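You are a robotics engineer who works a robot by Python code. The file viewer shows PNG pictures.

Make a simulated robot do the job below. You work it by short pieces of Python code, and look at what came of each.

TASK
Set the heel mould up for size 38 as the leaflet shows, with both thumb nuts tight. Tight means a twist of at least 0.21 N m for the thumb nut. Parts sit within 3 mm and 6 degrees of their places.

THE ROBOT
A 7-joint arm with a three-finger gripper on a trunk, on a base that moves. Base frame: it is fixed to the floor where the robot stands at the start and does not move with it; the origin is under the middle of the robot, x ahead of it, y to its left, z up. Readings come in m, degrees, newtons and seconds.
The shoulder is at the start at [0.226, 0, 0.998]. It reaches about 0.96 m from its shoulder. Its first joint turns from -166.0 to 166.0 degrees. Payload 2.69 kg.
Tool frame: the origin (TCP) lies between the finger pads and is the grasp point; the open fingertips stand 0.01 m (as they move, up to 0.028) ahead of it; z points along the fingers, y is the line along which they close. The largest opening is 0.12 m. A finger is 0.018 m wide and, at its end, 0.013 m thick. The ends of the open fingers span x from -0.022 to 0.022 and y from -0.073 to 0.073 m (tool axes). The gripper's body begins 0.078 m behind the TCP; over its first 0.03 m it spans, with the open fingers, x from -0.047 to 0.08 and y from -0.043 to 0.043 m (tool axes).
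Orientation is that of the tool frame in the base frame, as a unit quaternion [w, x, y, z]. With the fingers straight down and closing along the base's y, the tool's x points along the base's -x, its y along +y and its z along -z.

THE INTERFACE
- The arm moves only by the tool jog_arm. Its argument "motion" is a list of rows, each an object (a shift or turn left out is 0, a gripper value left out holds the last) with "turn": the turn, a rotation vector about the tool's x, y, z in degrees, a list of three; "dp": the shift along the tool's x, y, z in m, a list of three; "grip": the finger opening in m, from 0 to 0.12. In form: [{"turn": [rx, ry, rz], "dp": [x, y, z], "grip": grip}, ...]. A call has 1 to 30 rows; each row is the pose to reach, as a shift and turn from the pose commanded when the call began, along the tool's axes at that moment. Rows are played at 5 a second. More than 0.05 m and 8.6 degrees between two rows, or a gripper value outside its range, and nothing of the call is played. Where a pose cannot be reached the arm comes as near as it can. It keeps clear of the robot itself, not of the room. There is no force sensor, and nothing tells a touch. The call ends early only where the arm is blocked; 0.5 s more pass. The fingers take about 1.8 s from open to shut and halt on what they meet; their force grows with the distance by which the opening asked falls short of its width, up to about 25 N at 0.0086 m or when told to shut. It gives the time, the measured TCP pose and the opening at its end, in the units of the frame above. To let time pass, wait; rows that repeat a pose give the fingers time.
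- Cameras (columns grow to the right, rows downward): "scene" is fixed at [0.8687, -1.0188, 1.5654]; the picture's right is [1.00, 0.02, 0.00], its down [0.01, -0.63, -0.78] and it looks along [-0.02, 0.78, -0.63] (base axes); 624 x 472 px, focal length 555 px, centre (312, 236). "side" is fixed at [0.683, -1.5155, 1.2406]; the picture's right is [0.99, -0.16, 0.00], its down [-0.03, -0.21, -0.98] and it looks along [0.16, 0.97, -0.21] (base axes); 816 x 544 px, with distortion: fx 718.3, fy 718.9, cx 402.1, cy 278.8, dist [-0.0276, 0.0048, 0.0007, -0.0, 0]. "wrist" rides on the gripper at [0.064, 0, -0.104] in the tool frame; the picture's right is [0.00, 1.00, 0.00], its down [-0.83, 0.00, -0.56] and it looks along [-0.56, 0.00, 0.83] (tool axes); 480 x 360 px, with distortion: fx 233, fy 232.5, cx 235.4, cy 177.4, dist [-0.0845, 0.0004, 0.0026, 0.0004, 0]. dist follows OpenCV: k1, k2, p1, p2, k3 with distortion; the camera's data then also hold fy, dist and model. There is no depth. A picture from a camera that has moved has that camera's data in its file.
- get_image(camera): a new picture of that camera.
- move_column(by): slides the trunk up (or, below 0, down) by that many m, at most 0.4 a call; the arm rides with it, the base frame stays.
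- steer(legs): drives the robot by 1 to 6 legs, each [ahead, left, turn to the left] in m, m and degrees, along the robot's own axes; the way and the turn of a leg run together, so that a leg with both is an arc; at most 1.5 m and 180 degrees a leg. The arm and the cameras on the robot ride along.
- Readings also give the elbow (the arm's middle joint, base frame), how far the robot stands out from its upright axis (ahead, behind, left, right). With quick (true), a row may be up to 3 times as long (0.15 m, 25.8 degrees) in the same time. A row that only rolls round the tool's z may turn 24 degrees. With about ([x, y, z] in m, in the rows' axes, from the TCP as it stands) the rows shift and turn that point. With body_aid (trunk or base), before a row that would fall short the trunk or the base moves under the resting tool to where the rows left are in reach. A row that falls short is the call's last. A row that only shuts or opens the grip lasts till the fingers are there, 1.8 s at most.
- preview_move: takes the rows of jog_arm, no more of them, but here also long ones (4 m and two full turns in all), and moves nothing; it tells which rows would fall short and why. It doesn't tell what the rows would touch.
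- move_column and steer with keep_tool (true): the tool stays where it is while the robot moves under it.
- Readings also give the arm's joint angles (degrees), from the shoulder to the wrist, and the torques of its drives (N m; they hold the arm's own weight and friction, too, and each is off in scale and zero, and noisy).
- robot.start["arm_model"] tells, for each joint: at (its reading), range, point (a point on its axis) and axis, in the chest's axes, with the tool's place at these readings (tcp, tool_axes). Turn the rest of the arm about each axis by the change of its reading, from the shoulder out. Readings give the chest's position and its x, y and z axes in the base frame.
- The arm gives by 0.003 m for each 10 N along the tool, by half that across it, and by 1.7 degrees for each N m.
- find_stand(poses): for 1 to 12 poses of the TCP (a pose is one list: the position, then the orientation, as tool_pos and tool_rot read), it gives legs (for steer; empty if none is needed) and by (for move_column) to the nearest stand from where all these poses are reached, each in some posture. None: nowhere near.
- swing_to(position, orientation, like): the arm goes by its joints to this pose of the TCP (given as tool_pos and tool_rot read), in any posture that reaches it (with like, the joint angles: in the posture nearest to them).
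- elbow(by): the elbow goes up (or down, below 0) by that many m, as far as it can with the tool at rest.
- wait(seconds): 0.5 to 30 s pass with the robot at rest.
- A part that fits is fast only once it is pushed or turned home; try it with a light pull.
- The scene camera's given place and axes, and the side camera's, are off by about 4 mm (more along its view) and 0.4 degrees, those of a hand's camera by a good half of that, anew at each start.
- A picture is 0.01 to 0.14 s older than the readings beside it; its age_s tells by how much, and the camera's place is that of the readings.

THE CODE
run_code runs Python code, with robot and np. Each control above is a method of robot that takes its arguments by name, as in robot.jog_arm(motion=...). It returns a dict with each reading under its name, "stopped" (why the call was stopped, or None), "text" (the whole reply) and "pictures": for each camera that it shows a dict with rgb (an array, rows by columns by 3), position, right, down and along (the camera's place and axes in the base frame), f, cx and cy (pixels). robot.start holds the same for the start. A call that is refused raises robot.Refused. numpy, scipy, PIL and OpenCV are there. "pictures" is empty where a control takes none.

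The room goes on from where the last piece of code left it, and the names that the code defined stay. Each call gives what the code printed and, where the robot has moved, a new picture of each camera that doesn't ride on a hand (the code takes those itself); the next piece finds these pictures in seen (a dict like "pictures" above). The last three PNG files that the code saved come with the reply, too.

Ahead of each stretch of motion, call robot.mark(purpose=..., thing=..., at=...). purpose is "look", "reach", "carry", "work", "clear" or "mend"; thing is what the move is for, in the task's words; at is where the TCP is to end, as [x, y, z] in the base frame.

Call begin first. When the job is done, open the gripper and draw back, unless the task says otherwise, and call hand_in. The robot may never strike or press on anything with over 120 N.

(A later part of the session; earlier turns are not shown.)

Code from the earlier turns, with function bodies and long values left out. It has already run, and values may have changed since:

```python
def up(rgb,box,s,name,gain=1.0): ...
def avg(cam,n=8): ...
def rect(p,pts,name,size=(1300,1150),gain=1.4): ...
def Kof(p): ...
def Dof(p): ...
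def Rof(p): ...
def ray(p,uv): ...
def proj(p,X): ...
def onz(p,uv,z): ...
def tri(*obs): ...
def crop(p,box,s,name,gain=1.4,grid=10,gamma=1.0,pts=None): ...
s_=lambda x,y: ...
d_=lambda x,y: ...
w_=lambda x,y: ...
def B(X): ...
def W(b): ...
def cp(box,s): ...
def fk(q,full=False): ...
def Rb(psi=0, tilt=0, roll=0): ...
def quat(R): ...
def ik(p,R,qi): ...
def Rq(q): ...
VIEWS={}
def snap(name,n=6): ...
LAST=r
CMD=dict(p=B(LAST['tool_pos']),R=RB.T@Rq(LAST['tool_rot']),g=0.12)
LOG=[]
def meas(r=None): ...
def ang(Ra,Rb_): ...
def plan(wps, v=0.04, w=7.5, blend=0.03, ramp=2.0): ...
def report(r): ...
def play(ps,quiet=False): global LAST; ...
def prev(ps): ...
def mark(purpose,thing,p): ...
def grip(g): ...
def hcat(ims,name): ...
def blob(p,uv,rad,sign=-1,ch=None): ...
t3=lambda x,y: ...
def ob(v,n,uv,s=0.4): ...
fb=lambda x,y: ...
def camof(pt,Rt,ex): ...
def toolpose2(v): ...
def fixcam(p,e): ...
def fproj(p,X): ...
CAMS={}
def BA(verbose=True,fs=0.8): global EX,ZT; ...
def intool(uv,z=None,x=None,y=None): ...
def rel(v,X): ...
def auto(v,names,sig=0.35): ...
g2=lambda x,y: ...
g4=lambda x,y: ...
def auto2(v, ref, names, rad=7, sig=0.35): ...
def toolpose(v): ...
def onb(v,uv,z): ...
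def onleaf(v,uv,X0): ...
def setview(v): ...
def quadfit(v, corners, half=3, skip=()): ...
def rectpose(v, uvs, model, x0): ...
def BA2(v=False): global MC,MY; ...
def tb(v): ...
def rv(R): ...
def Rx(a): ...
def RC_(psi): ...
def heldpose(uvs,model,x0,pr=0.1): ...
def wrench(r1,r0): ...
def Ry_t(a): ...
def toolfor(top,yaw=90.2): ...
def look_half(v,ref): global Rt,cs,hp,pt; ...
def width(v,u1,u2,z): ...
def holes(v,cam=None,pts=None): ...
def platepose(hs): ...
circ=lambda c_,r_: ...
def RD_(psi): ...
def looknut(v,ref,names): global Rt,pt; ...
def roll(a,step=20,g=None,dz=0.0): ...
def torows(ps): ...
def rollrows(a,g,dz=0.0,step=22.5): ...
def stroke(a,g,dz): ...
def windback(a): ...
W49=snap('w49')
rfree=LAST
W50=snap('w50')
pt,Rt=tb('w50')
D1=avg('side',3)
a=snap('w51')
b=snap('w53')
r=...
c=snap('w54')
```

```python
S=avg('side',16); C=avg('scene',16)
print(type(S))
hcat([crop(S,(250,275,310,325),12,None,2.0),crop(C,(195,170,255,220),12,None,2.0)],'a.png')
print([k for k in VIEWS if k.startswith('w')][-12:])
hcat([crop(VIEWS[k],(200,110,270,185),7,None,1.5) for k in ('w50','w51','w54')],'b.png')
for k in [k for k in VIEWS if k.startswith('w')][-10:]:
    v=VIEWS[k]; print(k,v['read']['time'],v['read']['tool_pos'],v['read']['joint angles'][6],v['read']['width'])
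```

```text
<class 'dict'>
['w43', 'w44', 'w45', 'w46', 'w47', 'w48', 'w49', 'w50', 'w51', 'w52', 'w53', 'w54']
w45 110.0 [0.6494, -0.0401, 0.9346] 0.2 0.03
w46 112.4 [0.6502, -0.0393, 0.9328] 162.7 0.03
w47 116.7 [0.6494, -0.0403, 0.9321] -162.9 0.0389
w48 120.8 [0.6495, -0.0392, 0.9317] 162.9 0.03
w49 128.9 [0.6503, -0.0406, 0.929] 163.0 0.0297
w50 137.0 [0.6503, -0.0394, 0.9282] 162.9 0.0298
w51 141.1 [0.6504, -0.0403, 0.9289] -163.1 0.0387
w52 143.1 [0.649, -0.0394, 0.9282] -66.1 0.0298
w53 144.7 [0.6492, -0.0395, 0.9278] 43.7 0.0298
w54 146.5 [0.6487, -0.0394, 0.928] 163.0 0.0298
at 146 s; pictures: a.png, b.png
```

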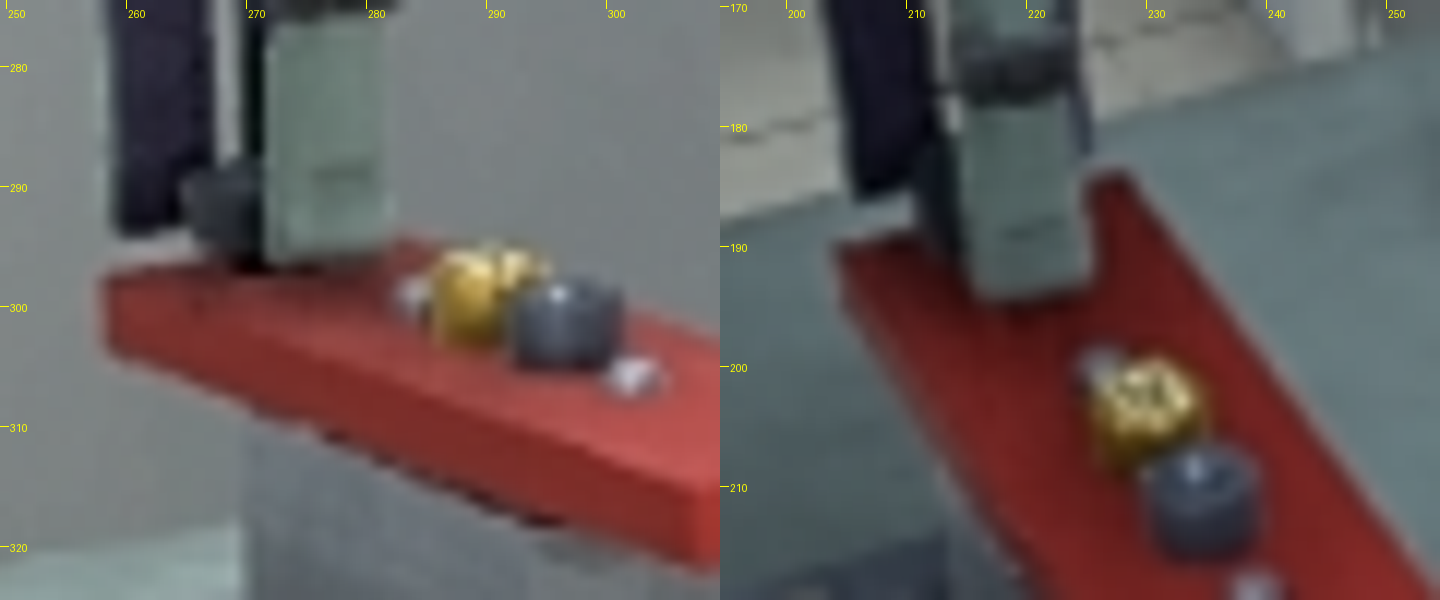

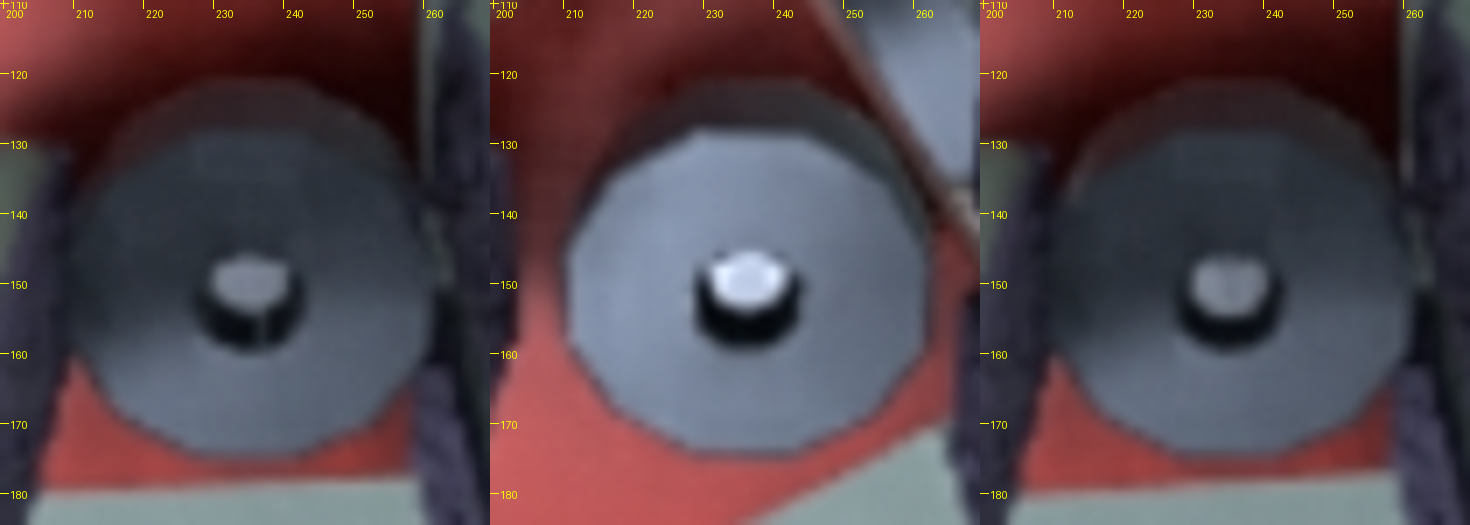

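```python
mark('work','left thumb nut',CMD['p'])
r=windback(330)
TOT1=1644
a=snap('w55')
for seg in (75,80,85,90):
    r=stroke(seg,0.026,-0.0001); TOT1+=seg
    print(TOT1,r['joint torques'][6],r['width'])
    b=snap('w56_%d'%TOT1)
    if r['joint torques'][6]>0.25 or r['stopped'] or r['width']>0.0303: break
hcat([crop(a,(200,110,270,185),7,None,1.5),crop(b,(200,110,270,185),7,None,1.5)],'b.png')
```

```text
t 150.5 stop None pos [0.0007 0.0891 0.9279] err mm [-0.4  1.4 -0.4] rot err [ 0.2  -0.06  0.07] w 0.0388 
  q [-111.9, 109.2, 71.1, 126.1, 63.6, 93.0, -163.4] tau [0.06, 12.66, -7.6, -3.53, 0.04, 0.01, 0.16] chest z 0.999
t 152.6 stop None pos [0.001  0.089  0.9276] err mm [-0.1  1.3 -0.6] rot err [ 0.21  0.04 -0.03] w 0.0298 
  q [-109.7, 103.8, 68.5, 126.1, 66.2, 98.4, -90.8] tau [1.26, 12.7, -8.42, -2.67, -0.83, 0.2, 0.14] chest z 0.9971
1719 0.14 0.0298
t 154.2 stop None pos [0.0013 0.0884 0.9274] err mm [ 0.3  0.7 -0.7] rot err [ 0.06 -0.11 -0.2 ] w 0.0298 
  q [-109.9, 104.4, 68.8, 125.9, 65.8, 97.8, -10.4] tau [0.64, 12.32, -7.8, -3.35, 0.18, 0.15, 0.17] chest z 0.9973
1799 0.17 0.0298
t 155.5 stop None pos [0.0011 0.088  0.9271] err mm [ 0.1  0.3 -0.9] rot err [ 0.04  0.1  -0.12] w 0.0298 
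  q [-109.3, 102.7, 68.4, 126.0, 66.6, 99.3, 74.0] tau [-0.37, 13.75, -8.76, -4.17, 0.95, -0.2, 0.18] chest z 0.9989
1884 0.18 0.0298
t 156.9 stop None pos [0.0008 0.0884 0.927 ] err mm [-0.3  0.7 -0.9] rot err [-0.04 -0.08 -0.19] w 0.0298 
  q [-108.0, 99.5, 66.6, 125.9, 68.0, 102.6, 162.8] tau [0.41, 13.58, -7.68, -3.18, 0.26, -0.16, 0.16] chest z 0.9969
1974 0.16 0.0298
at 157 s; pictures: scene, side, b.png
```

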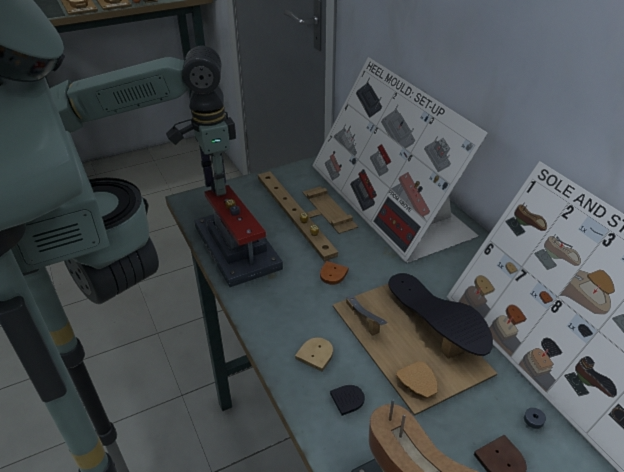

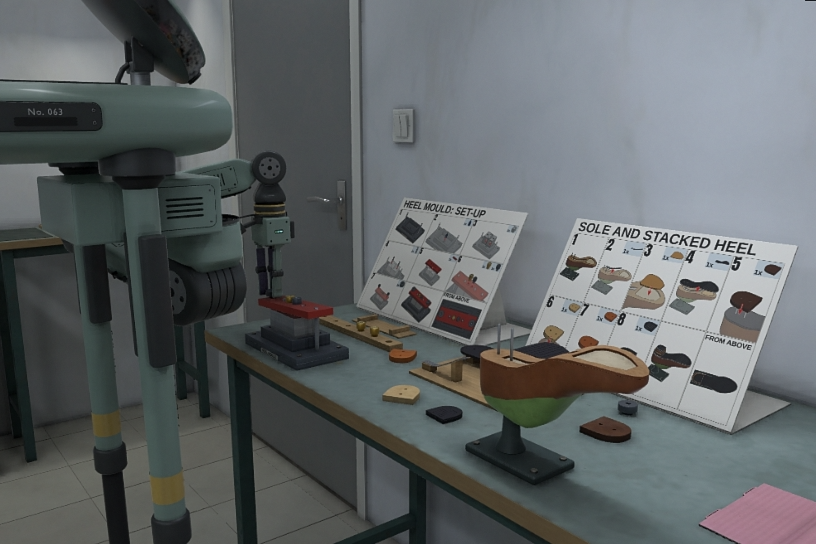

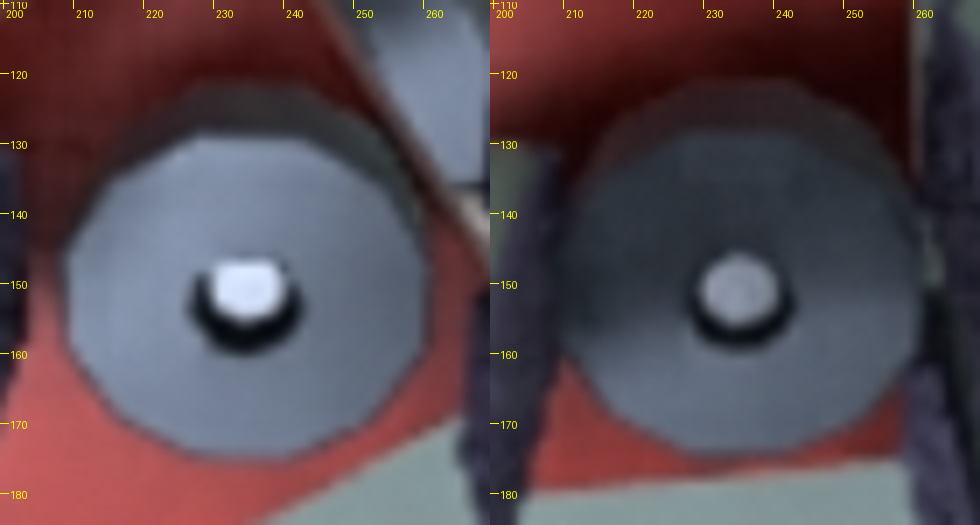

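```python
S2=avg('side',16); C2=avg('scene',16)
hcat([crop(S,(245,275,345,345),7,None,2.0),crop(S2,(245,275,345,345),7,None,2.0)],'a.png')
hcat([crop(C,(190,175,280,275),8,None,2.0),crop(C2,(190,175,280,275),8,None,2.0)],'b.png')
print([k for k in VIEWS if not k.startswith('w')])
```

```text
['S', 'D']
at 157 s; pictures: a.png, b.png
```

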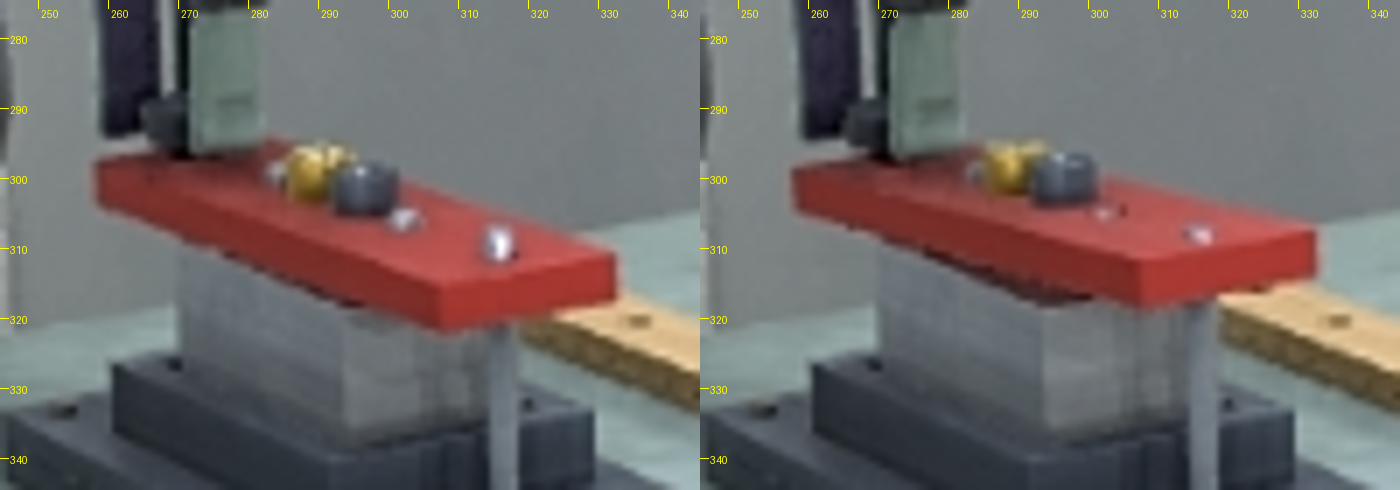

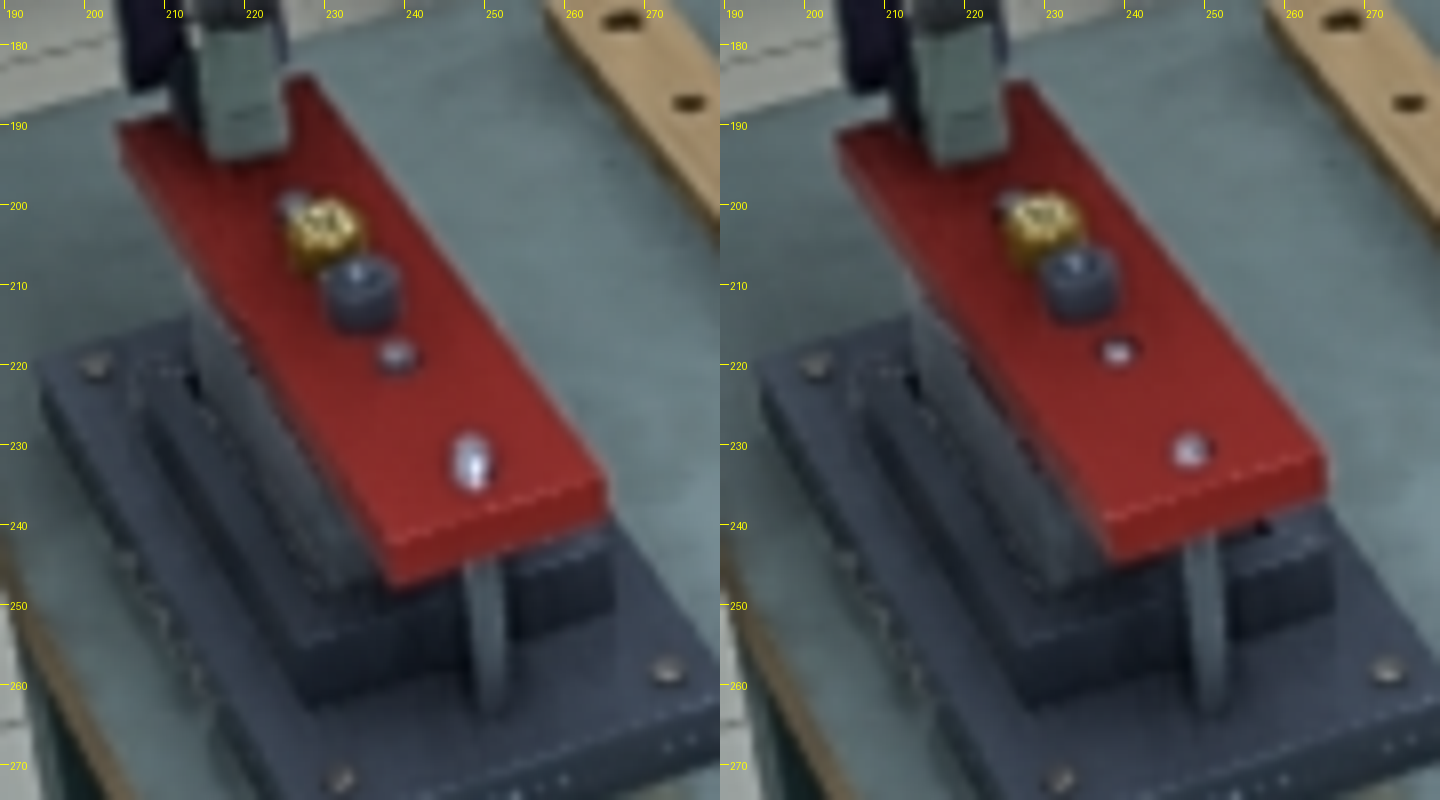

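```python
c_=[(k,v['rgb'].shape) for k,v in list(globals().items()) if isinstance(v,dict) and 'rgb' in v and hasattr(v['rgb'],'shape')]
print(c_)
from PIL import Image
ims=[crop(VIEWS[k],(0,80,160,220),4,None,1.3) for k in ('w49','w50')]
hcat(ims,'a.png')
ims=[crop(VIEWS[k],(0,80,160,220),4,None,1.3) for k in ('w54','w56_1974')]
hcat(ims,'b.png')
```

```text
[('v', (360, 480, 3)), ('S0', (472, 624, 3)), ('D0', (544, 816, 3)), ('W0', (360, 480, 3)), ('a', (360, 480, 3)), ('b', (360, 480, 3)), ('c', (360, 480, 3)), ('W1', (360, 480, 3)), ('W2', (360, 480, 3)), ('S1', (472, 624, 3)), ('D1', (544, 816, 3)), ('W3', (360, 480, 3)), ('W4', (360, 480, 3)), ('W5', (360, 480, 3)), ('W6', (360, 480, 3)), ('W7', (360, 480, 3)), ('W8', (360, 480, 3)), ('W9', (360, 480, 3)), ('W10', (360, 480, 3)), ('W11', (360, 480, 3)), ('W12', (360, 480, 3)), ('W13', (360, 480, 3)), ('W14', (360, 480, 3)), ('W15', (360, 480, 3)), ('W16', (360, 480, 3)), ('W17', (360, 480, 3)), ('W20', (360, 480, 3)), ('W21', (360, 480, 3)), ('W22', (360, 480, 3)), ('W23', (360, 480, 3)), ('W24', (360, 480, 3)), ('W25', (360, 480, 3)), ('W26', (360, 480, 3)), ('W27', (360, 480, 3)), ('W28', (360, 480, 3)), ('W29', (360, 480, 3)), ('W30', (360, 480, 3)), ('W31', (360, 480, 3)), ('W32', (360, 480, 3)), ('W33', (360, 480, 3)), ('W34', (360, 480, 3)), ('W35', (360, 480, 3)), ('W36', (360, 480, 3)), ('W37', (360, 480, 3)), ('W38', (360, 480, 3)), ('W39', (360, 480, 3)), ('W40', (360, 480, 3)), ('W41', (360, 480, 3)), ('W42', (360, 480, 3)), ('W45', (360, 480, 3)), ('W46', (360, 480, 3)), ('W47', (360, 480, 3)), ('W48', (360, 480, 3)), ('W49', (360, 480, 3)), ('W50', (360, 480, 3)), ('S', (544, 816, 3)), ('C', (472, 624, 3)), ('S2', (544, 816, 3)), ('C2', (472, 624, 3))]
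at 157 s; pictures: a.png, b.png
```

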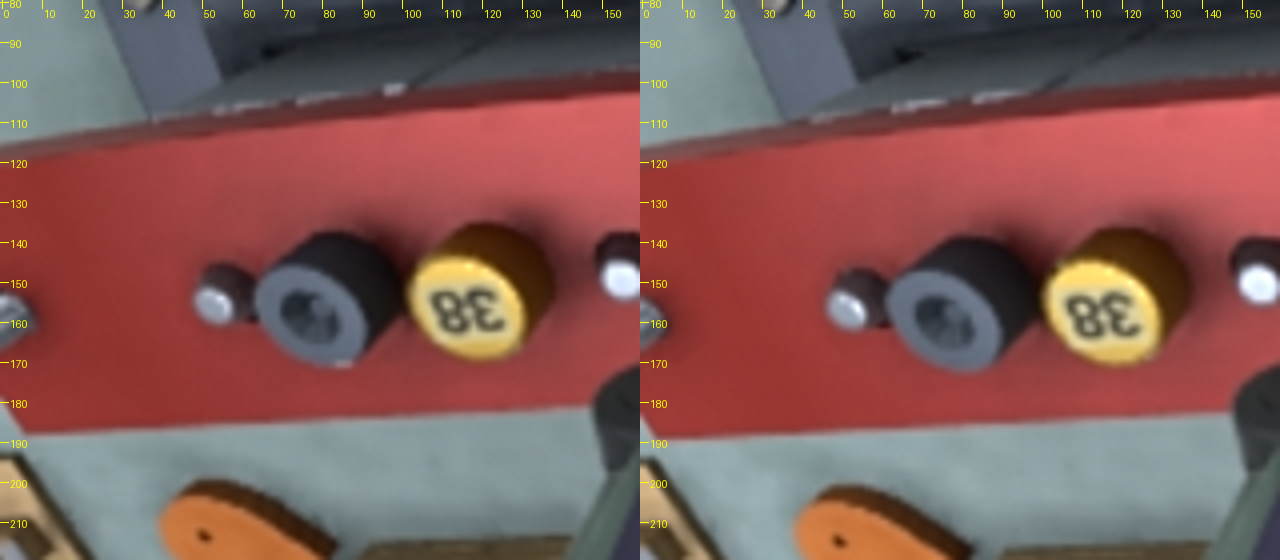

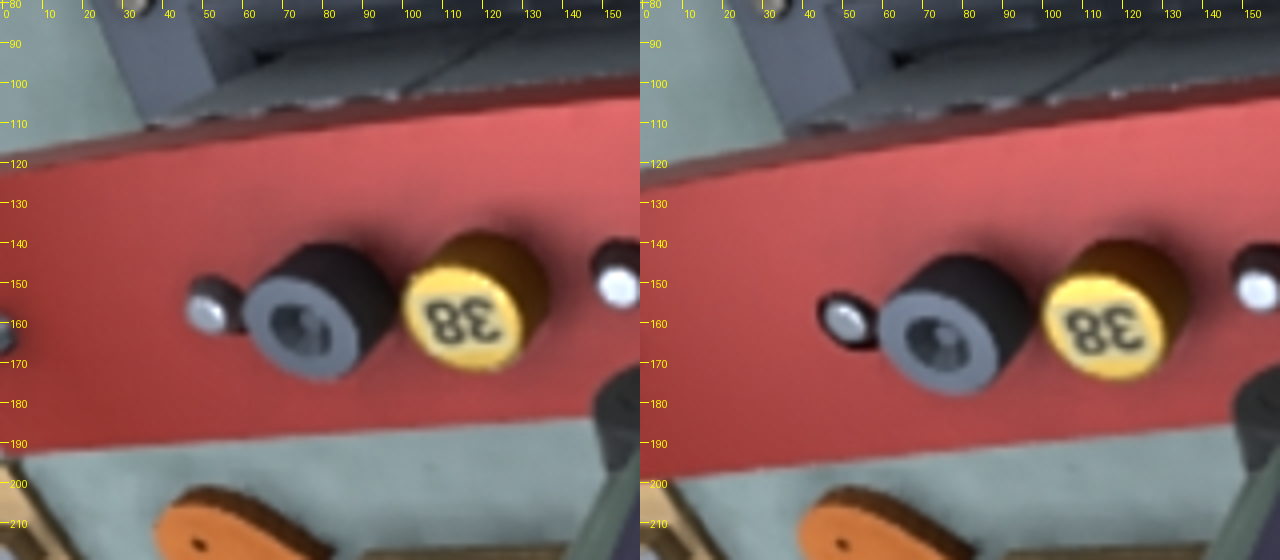

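```python
def redness(v): 
    a=v['rgb'].astype(float); return a[...,0]-0.5*(a[...,1]+a[...,2])
def plateh(v):
    # vertical centroid of the plate's right end in the side picture
    r=redness(v)[300:330,321:331]; 
    out=[]
    for j in range(r.shape[1]):
        col=r[:,j]; top=np.median(col[:3]); m=col.max(); k=np.argmax(col>(top+m)/2)
        lo=max(k-3,0); seg=col[lo:k+3]; hi=np.median(col[k+1:k+3])
        out.append(300+lo+len(seg)-np.clip((seg-top)/(hi-top),0,1).sum())
    r2=redness(v)[305:330,303:312]; out2=[]
    for j in range(r2.shape[1]):
        col=r2[:,j]; bot=np.median(col[-3:]); m=col.max(); k=len(col)-1-np.argmax(col[::-1]>(bot+m)/2)
        seg=col[k-2:k+4]; hi=np.median(col[k-3:k-1]); out2.append(305+k-2+np.clip((seg-bot)/(hi-bot),0,1).sum())
    return np.mean(out),np.mean(out2)
print(plateh(S),plateh(S2))
mark('mend','left thumb nut',CMD['p']+[0,0,0.0018])
r=stroke(-330,0.026,0.0012); TOT1-=330
S3=avg('side',16); print(TOT1,plateh(S3))
a=snap('w57')
hcat([crop(S,(245,275,345,345),7,None,2.0),crop(S3,(245,275,345,345),7,None,2.0)],'a.png')
```

```text
(np.float64(308.6169349675517), np.float64(321.92037536230924)) (np.float64(305.70953431257294), np.float64(318.7153215405044))
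t 160.5 stop None pos [0.0008 0.0881 0.9291] err mm [-0.2  0.4 -0. ] rot err [ 0.    0.06 -0.04] w 0.0298 
  q [-112.7, 111.8, 71.9, 125.9, 62.0, 90.9, -161.9] tau [-0.03, 12.21, -7.76, -3.93, 0.25, -0.12, 0.07] chest z 0.9974
1644 (np.float64(308.5732676916876), np.float64(321.8609659450113))
at 160 s; pictures: scene, side, a.png
```

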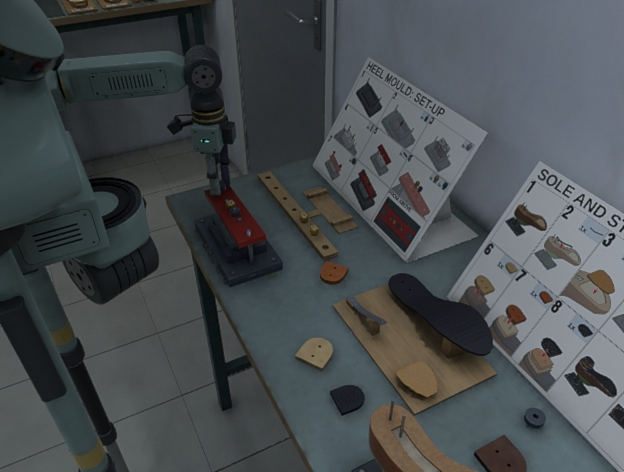

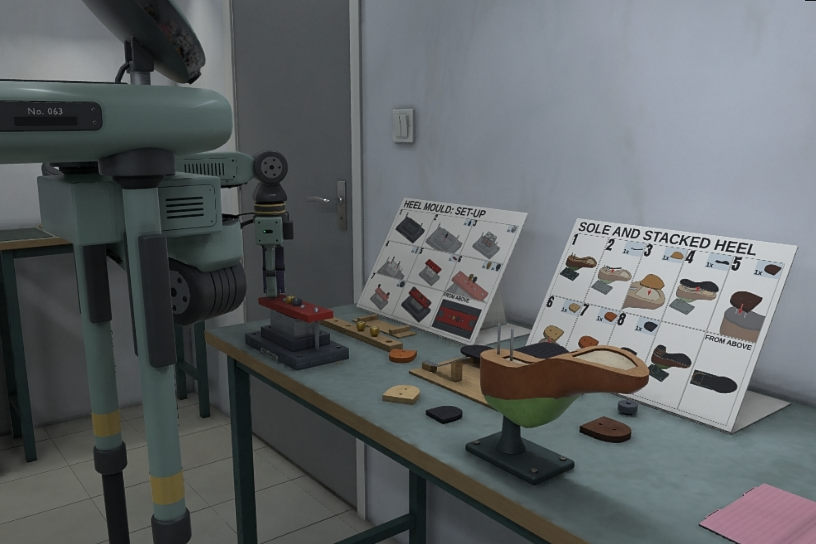

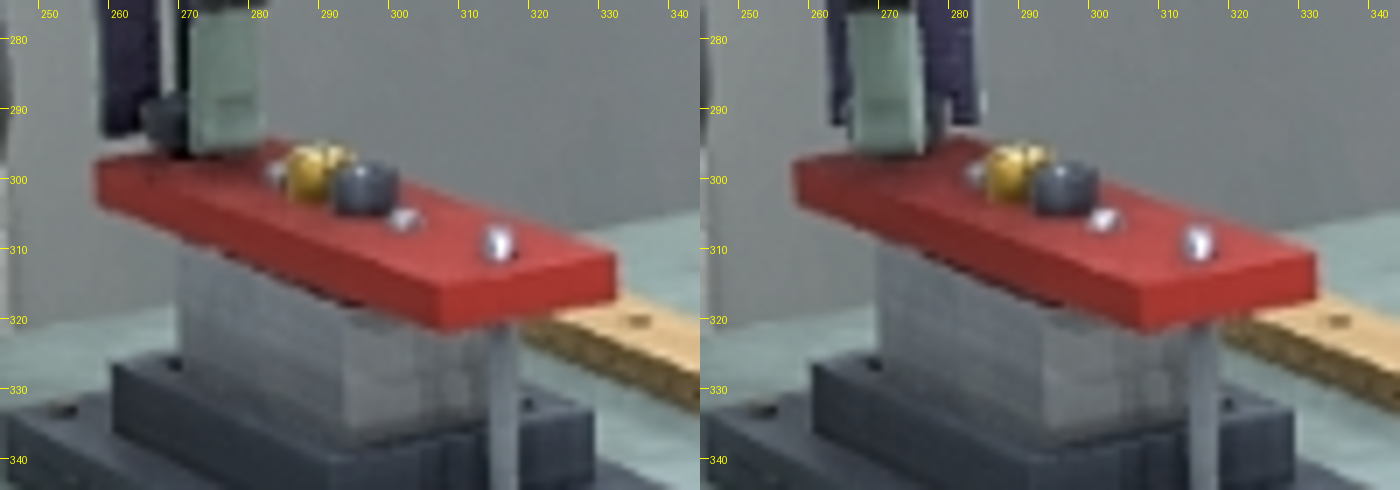

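```python
mark('mend','left thumb nut',CMD['p']+[0,0,0.0007])
r=windback(-210)
r=stroke(-200,0.026,0.0007); TOT1-=200
S4=avg('side',24); h=plateh(S4); print(TOT1,h)
print('touch at',1644-(h[0]-308.595)/2.89*330,1644-(h[1]-321.89)/3.18*330)
a=snap('w58')
hcat([crop(S3,(245,275,345,345),7,None,2.0),crop(S4,(245,275,345,345),7,None,2.0)],'a.png')
hcat([crop(VIEWS['w51'],(0,80,280,300),3,None,1.2),crop(a,(0,80,280,300),3,None,1.2)],'b.png')
```

```text
t 164.0 stop None pos [0.0011 0.088  0.9285] err mm [ 0.1  0.3 -0.6] rot err [ 0.02  0.08 -0.31] w 0.0385 
  q [-109.7, 104.0, 68.7, 125.9, 65.8, 98.3, 44.7] tau [0.61, 12.56, -7.92, -3.46, -0.05, 0.11, 0.09] chest z 0.9982
t 166.8 stop None pos [0.0012 0.0888 0.9286] err mm [ 0.2  1.1 -1.2] rot err [-0.06 -0.03 -0.07] w 0.03 
  q [-112.4, 110.3, 71.3, 126.0, 62.7, 92.1, -152.6] tau [-0.1, 12.36, -7.04, -3.77, 0.18, 0.01, 0.07] chest z 0.9986
1444 (np.float64(310.0079468454264), np.float64(323.64987609482665))
touch at 1482.660048792147 1461.371348650063
at 167 s; pictures: scene, side, a.png, b.png
```

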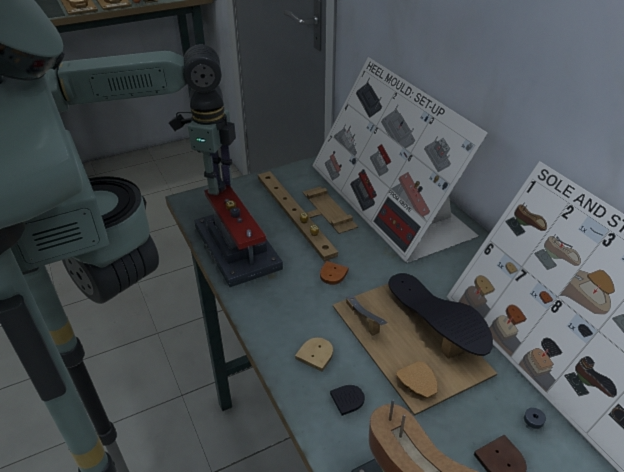

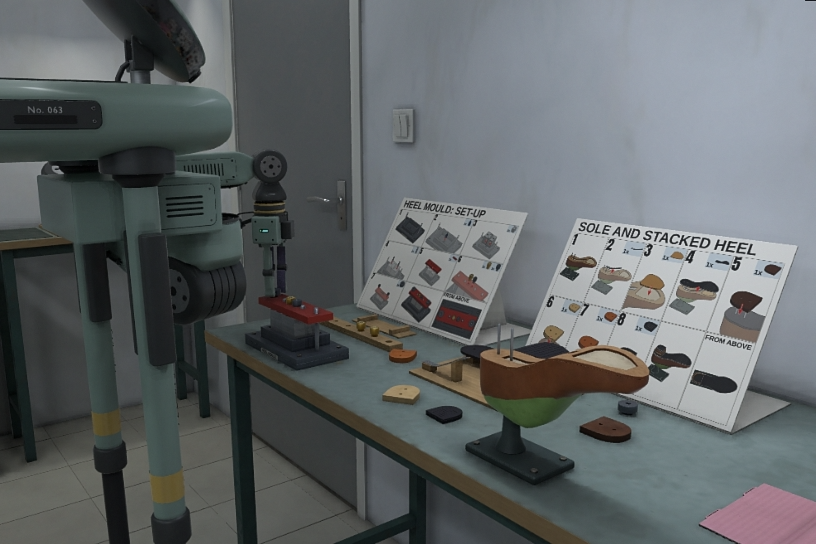

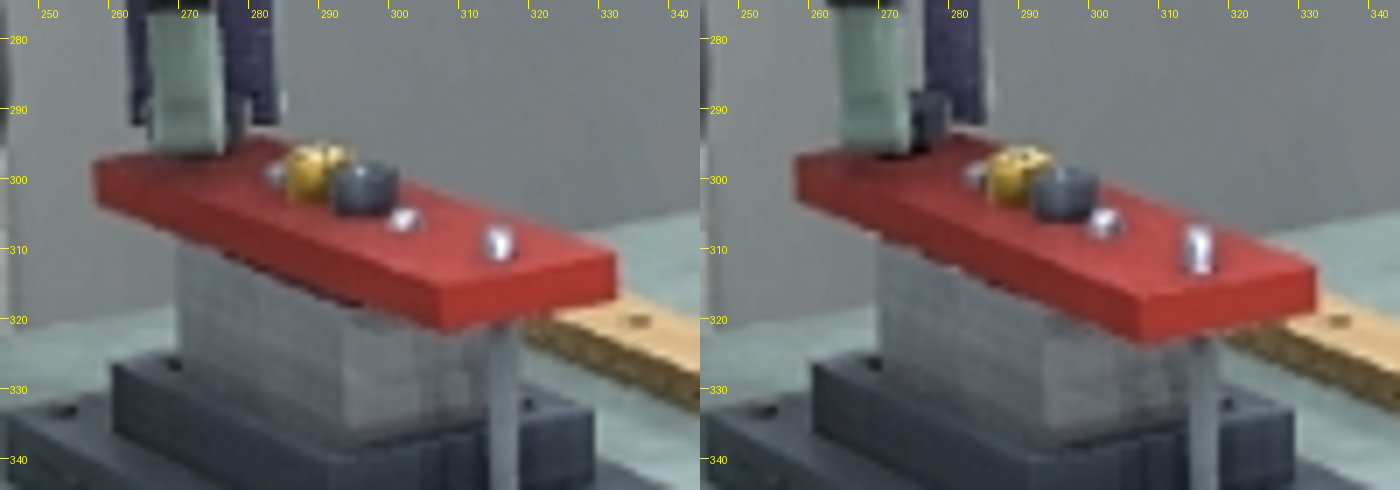

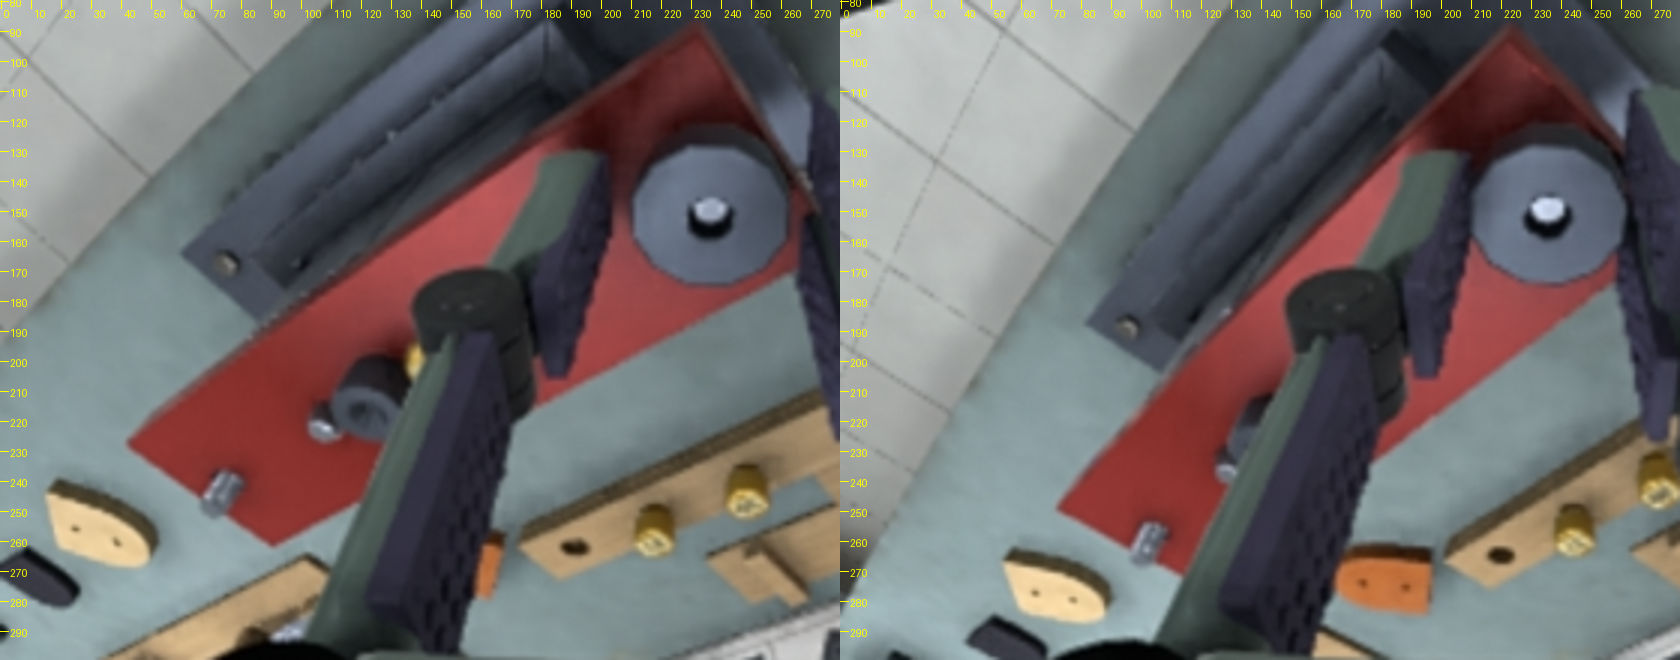

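```python
Cn=avg('scene',16)
crop(Cn,(420,300,600,472),6,'a.png',1.8)
for uv,z in (((535,415),0.816),((494,345),0.86),((485,354),0.86),((520,392),0.802),((580,440),0.802)):
    print(uv,onb('S',uv,z))
print([j['range'] for j in robot.start['arm_model']['joints']] if 'joints' in robot.start['arm_model'] else robot.start['arm_model'])
p0=CMD['p'].copy()
ps=[(p0,CMD['R'],0.042)]
sav=dict(CMD); CMD['g']=0.042
ps+=plan([(p0+[0,0,0.05],None,0.042,0.025),((0.25,-0.575,0.955),RD_(270),0.042,0.047),((0.258,-0.601,0.925),None,None,0.03),((0.258,-0.601,0.862),None,None,0.025)],blend=0.035)
CMD.update(sav)
print(len(ps)); prev(ps)
```

```text
(535, 415) [ 0.2584 -0.5998  0.816 ]
(494, 345) [ 0.263  -0.4893  0.86  ]
(485, 354) [ 0.2377 -0.4969  0.86  ]
(520, 392) [ 0.2776 -0.5518  0.802 ]
(580, 440) [ 0.297  -0.6573  0.802 ]
{'at': [-81.53, 107.07, 44.71, 122.45, 47.7, 114.54, 122.31], 'range': [[-164.0, 164.0], [-66.0, 124.0], [-147.0, 147.0], [2.0, 147.0], [-164.0, 164.0], [-115.0, 115.0], [-172.0, 172.0]], 'point': [[0.1, 0.0, 0.1], [0.1, 0.0, 0.0], [0.1152, 0.1021, 0.0317], [0.1741, 0.3294, 0.1297], [0.2469, 0.2632, 0.1992], [0.3658, 0.0749, 0.301], [0.3658, 0.0749, 0.231]], 'axis': [[0.0, 0.0, -1.0], [0.9891, -0.1473, 0.0], [0.1408, 0.9455, 0.2936], [0.7334, 0.0996, -0.6725], [0.4858, -0.7689, 0.4158], [0.8453, 0.5342, 0.0003], [0.0005, -0.0003, -1.0]], 'slides': [False, False, False, False, False, False, False], 'tcp': [0.3659, 0.0749, 0.0656], 'tool_axes': [[-1.0, 0.0003, -0.0005], [0.0003, 1.0, -0.0003], [0.0005, -0.0003, -1.0]]}
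24
24 rows: would fall short: row 8, 9, 10, 11, 12, 13, 14, 15, 16, 17, 18, 19, 20, 21, 22, 23, 24 (row 8: the arm would meet the robot's body; short by 0.007 m and 0.0 degrees; another posture of the arm reaches the last pose; with body_aid the robot looks for a place from which the rows are in reach)
at 167 s; pictures: scene, side, a.png
```

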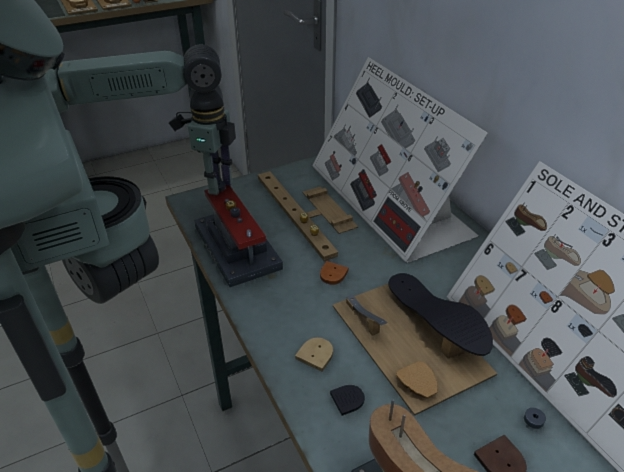

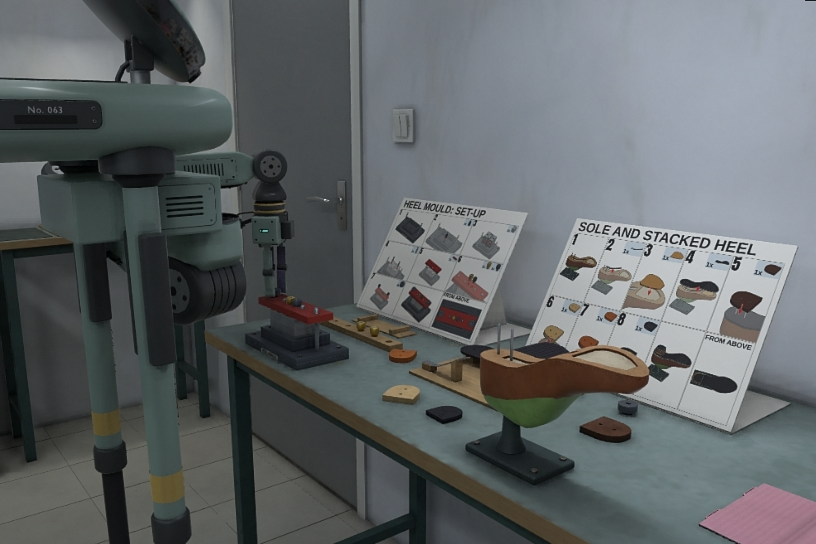

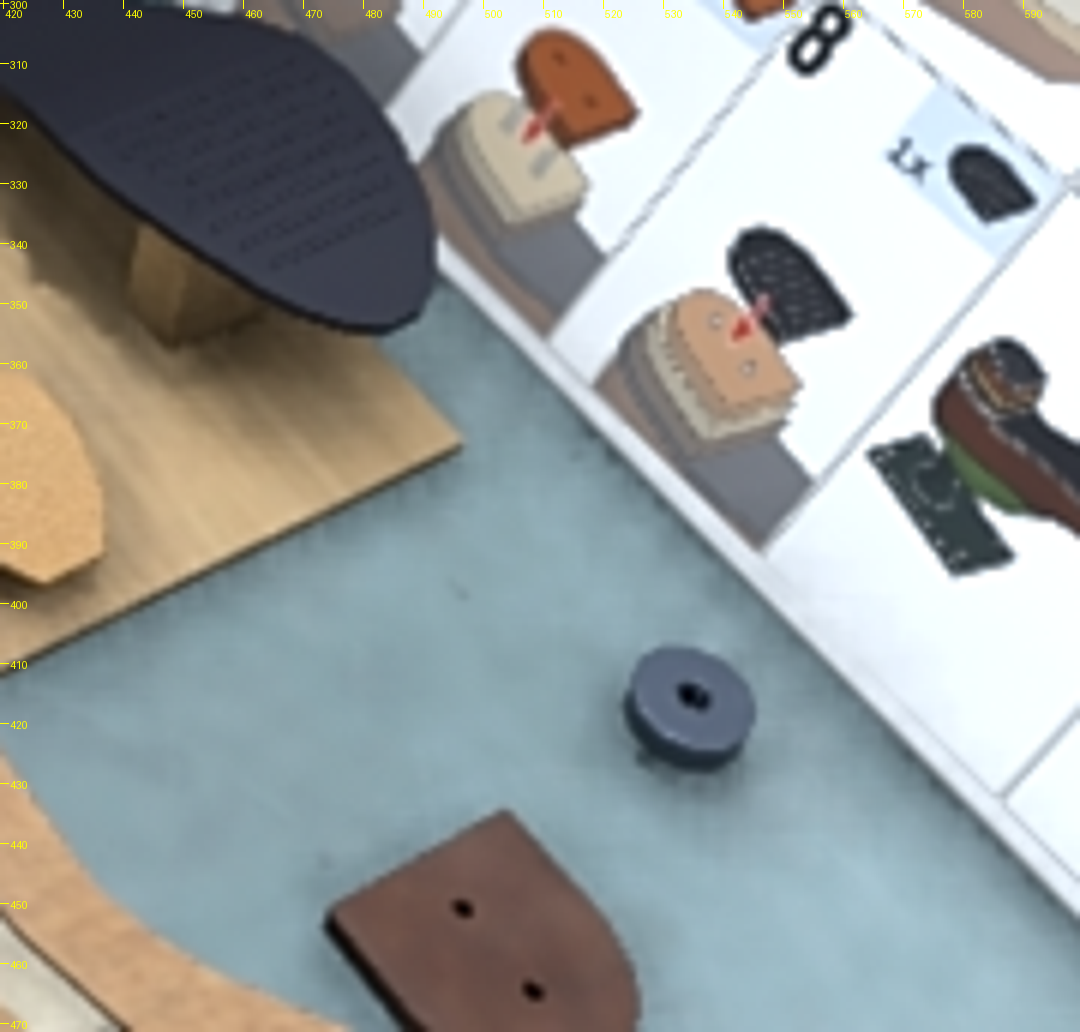

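```python
def trial(wps,g0=0.042,**k):
    sav=dict(CMD); CMD['g']=g0
    ps=[(CMD['p'].copy(),CMD['R'],g0)]+plan(wps,**k)
    CMD.update(sav); return ps
for mid in ((0.12,-0.06,0.962),(0.16,-0.06,0.962),(0.18,-0.1,0.962)):
    ps=trial([(p0+[0,0,0.04],None,0.042,0.025),(mid,RD_(300),None,0.047),((0.25,-0.575,0.95),RD_(270),0.042,0.047),((0.258,-0.601,0.92),None,None,0.03),((0.258,-0.601,0.862),None,None,0.025)],blend=0.06)
    prev(ps)
# direct to the right stud
ps=trial([(p0+[0,0,0.03],None,0.042,0.025),((0.002,-0.084,0.955),RD_(290),None,0.047),((0.002,-0.084,0.93),None,None,0.02)],blend=0.02); prev(ps)
```

```text
24 rows: every row is in reach
24 rows: every row is in reach
24 rows: every row is in reach
9 rows: every row is in reach
at 167 s; pictures: scene, side
```

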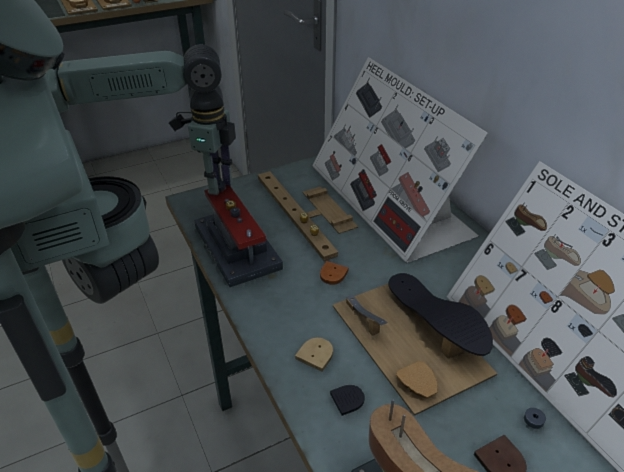

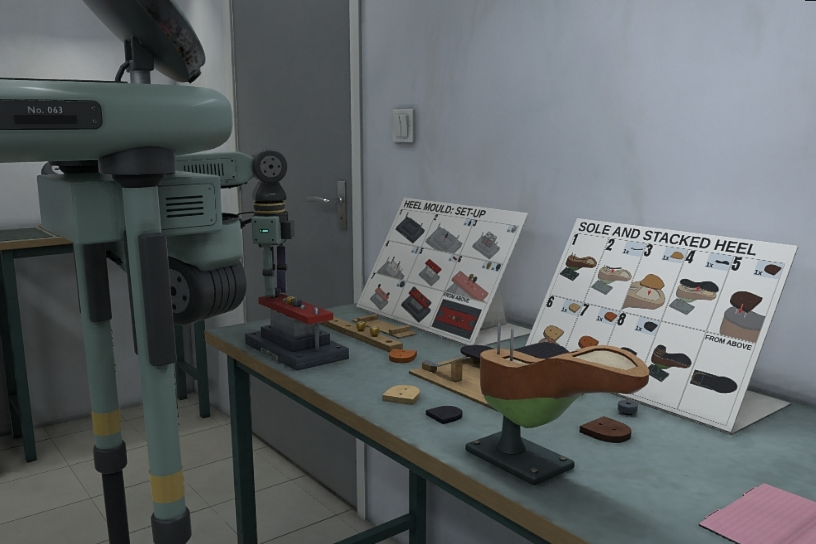

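```python
for uv in ((520,375),(547,400),(600,452)): print(onb('S',uv,0.801))
ps=trial([(p0+[0,0,0.04],None,0.042,0.025),((0.13,-0.06,0.962),RD_(285),None,0.047),((0.25,-0.575,0.95),RD_(268),0.042,0.047),((0.258,-0.601,0.92),None,None,0.03),((0.258,-0.601,0.862),None,None,0.025)],blend=0.06)
t=robot.preview_move(motion=torows(ps))['text']; print(len(ps),t)
if 'every row' in t:
    mark('clear','left thumb nut',p0+[0,0,0.04])
    mark('reach','right thumb nut',(0.258,-0.601,0.833))
    r=play(ps)
    a=snap('w59'); setview('w59')
    crop(a,(0,0,480,360),3,'a.png',1.0)
```

```text
[ 0.3022 -0.526   0.801 ]
[ 0.3059 -0.5826  0.801 ]
[ 0.3087 -0.6844  0.801 ]
24 every row is in reach
t 172.6 stop None pos [ 0.2573 -0.5998  0.8599] err mm [-0.7  1.2 -2.1] rot err [ 0.11 -0.26  0.04] w 0.0414 
  q [16.2, 102.8, 97.7, 51.3, 75.4, 92.0, -154.1] tau [0.05, 23.74, -6.76, -1.71, 0.17, -0.06, 0.09] chest z 0.9983
at 173 s; pictures: scene, side, a.png
```

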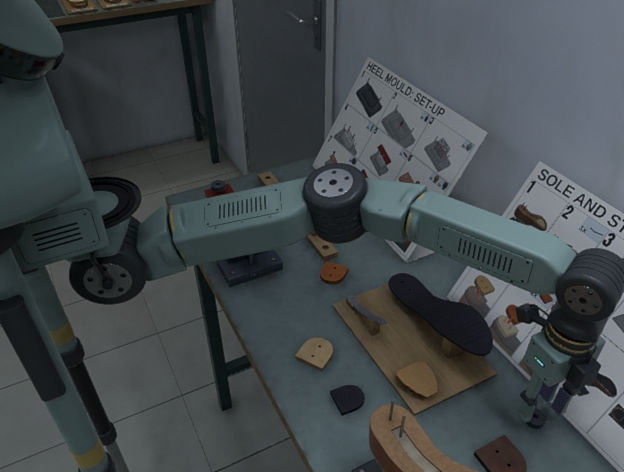

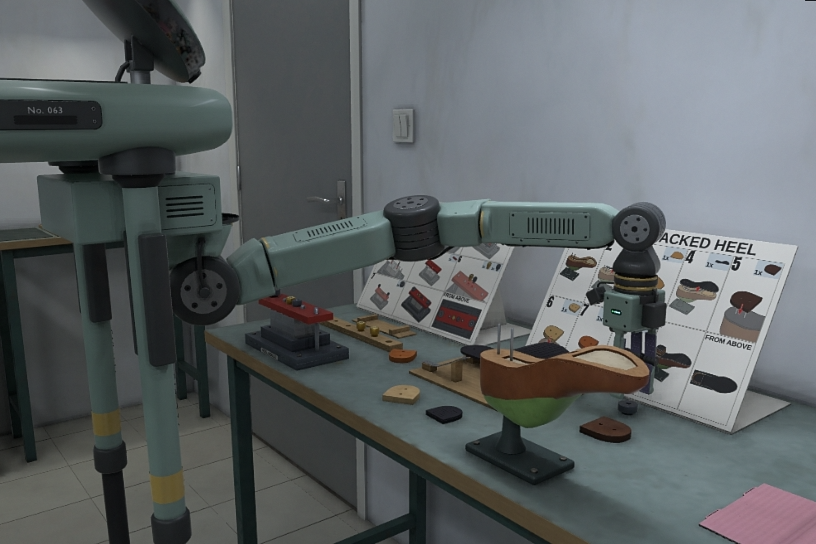

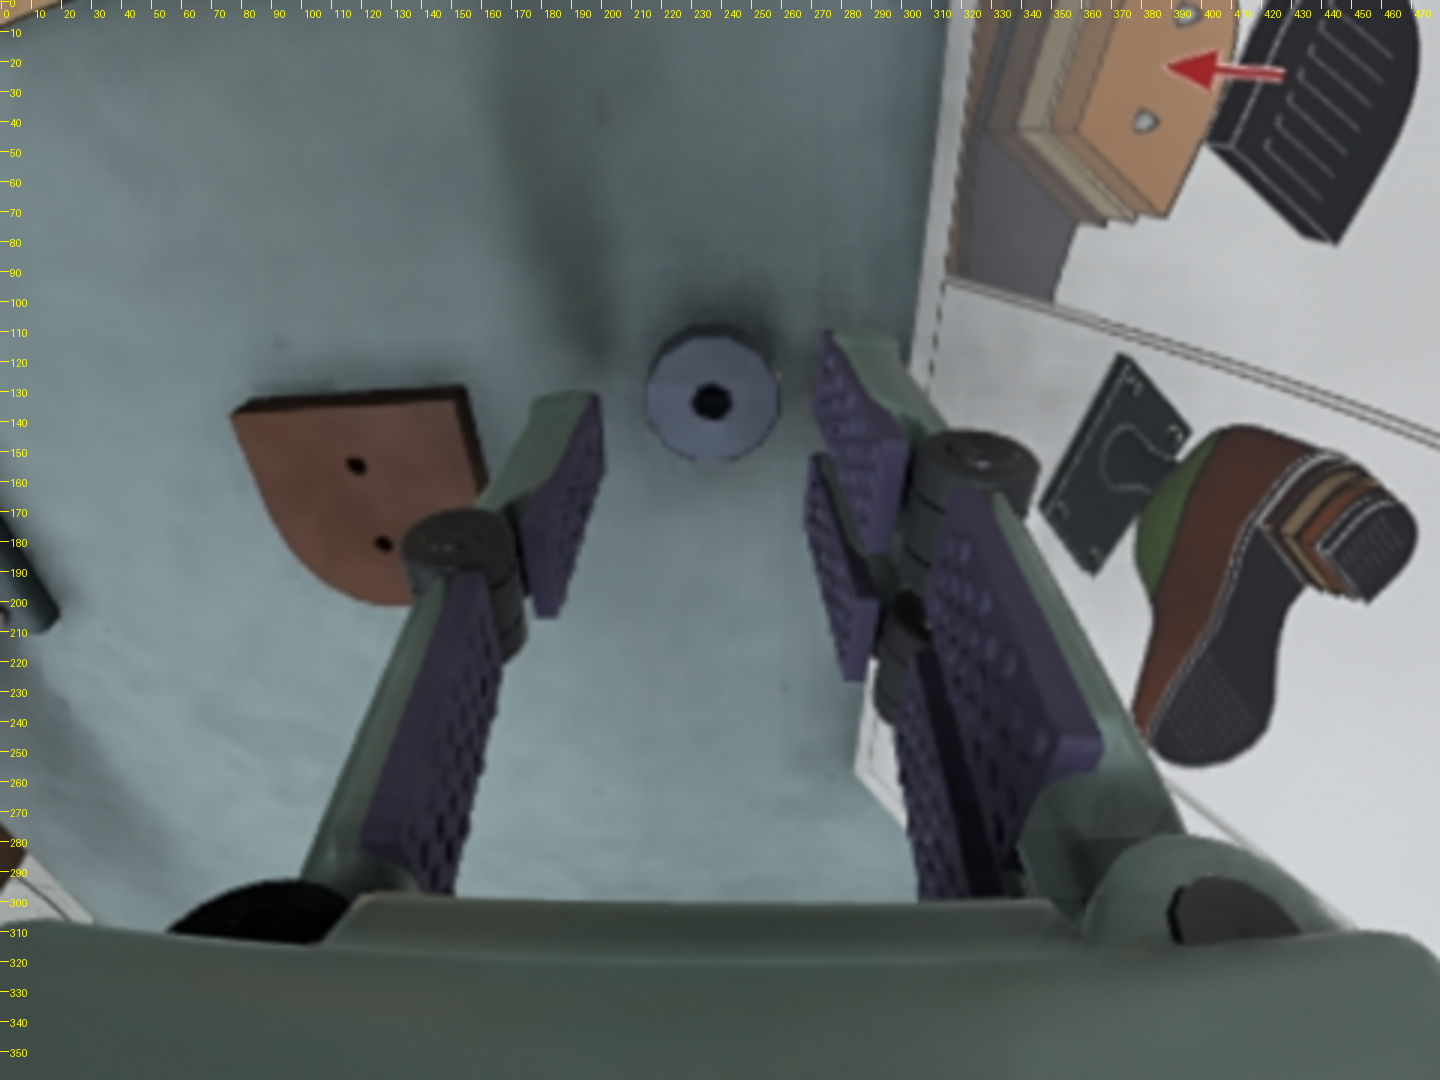

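```python
u=blob(a,(236.7,133),8.5,-1); n2=onb('w59',u,0.816); pt,Rt=tb('w59'); print(u,n2,pt,rv(Rt) if False else '')
print('leaflet edge',onb('w59',(303,115),0.801))
from scipy.ndimage import map_coordinates
g=a['rgb'][...,2]-0.0*a['rgb'][...,1]
g2=a['rgb'][...,2]-a['rgb'][...,1]
def radial(view,img,c,z):
    th=np.radians(np.arange(0,360,2)); rr=np.linspace(0.012,0.019,71); out=[]
    for t in th:
        P=np.array([W((c[0]+r*np.cos(t),c[1]+r*np.sin(t),z)) for r in rr]); uv=proj(CAMS[view],P)
        s=map_coordinates(img,[uv[:,1],uv[:,0]],order=3); d=-np.gradient(s); k=np.argmax(d[8:-8])+8
        w=np.clip(d[k-8:k+9],0,None)**2; out.append((rr[k-8:k+9]*w).sum()/w.sum())
    return th,np.array(out)
for img in (g,g2):
    th,R_=radial('w59',img,n2,0.816)
    A=np.c_[np.ones_like(th),np.cos(th),np.sin(th),np.cos(2*th),np.sin(2*th),np.cos(12*th),np.sin(12*th)]
    co=np.linalg.lstsq(A,R_,rcond=None)[0]; print(co*1000,'corner dir',np.degrees(np.arctan2(co[6],co[5]))/12)
crop(a,(205,100,270,165),14,'a.png',1.6)
print(np.degrees(np.arctan2(Rt[1,1],Rt[0,1])))
v=VIEWS['w43'];print(v['read']['tool_pos'],v['read']['width'])
```

```text
[236.8851 133.5432] [ 0.2586 -0.5996  0.816 ] [ 0.2573 -0.5992  0.8611] 
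leaflet edge [ 0.3059 -0.5927  0.801 ]
[14.3794  0.0368  0.414  -0.0149 -0.0042 -0.1751 -0.0728] corner dir -13.119305449658219
[14.8365 -0.0446  0.0774 -0.0299  0.0079 -0.1559 -0.0275] corner dir -14.165519440929218
-1.9282673740484848
[0.6513, -0.0397, 0.936] 0.03
at 173 s; pictures: a.png
```

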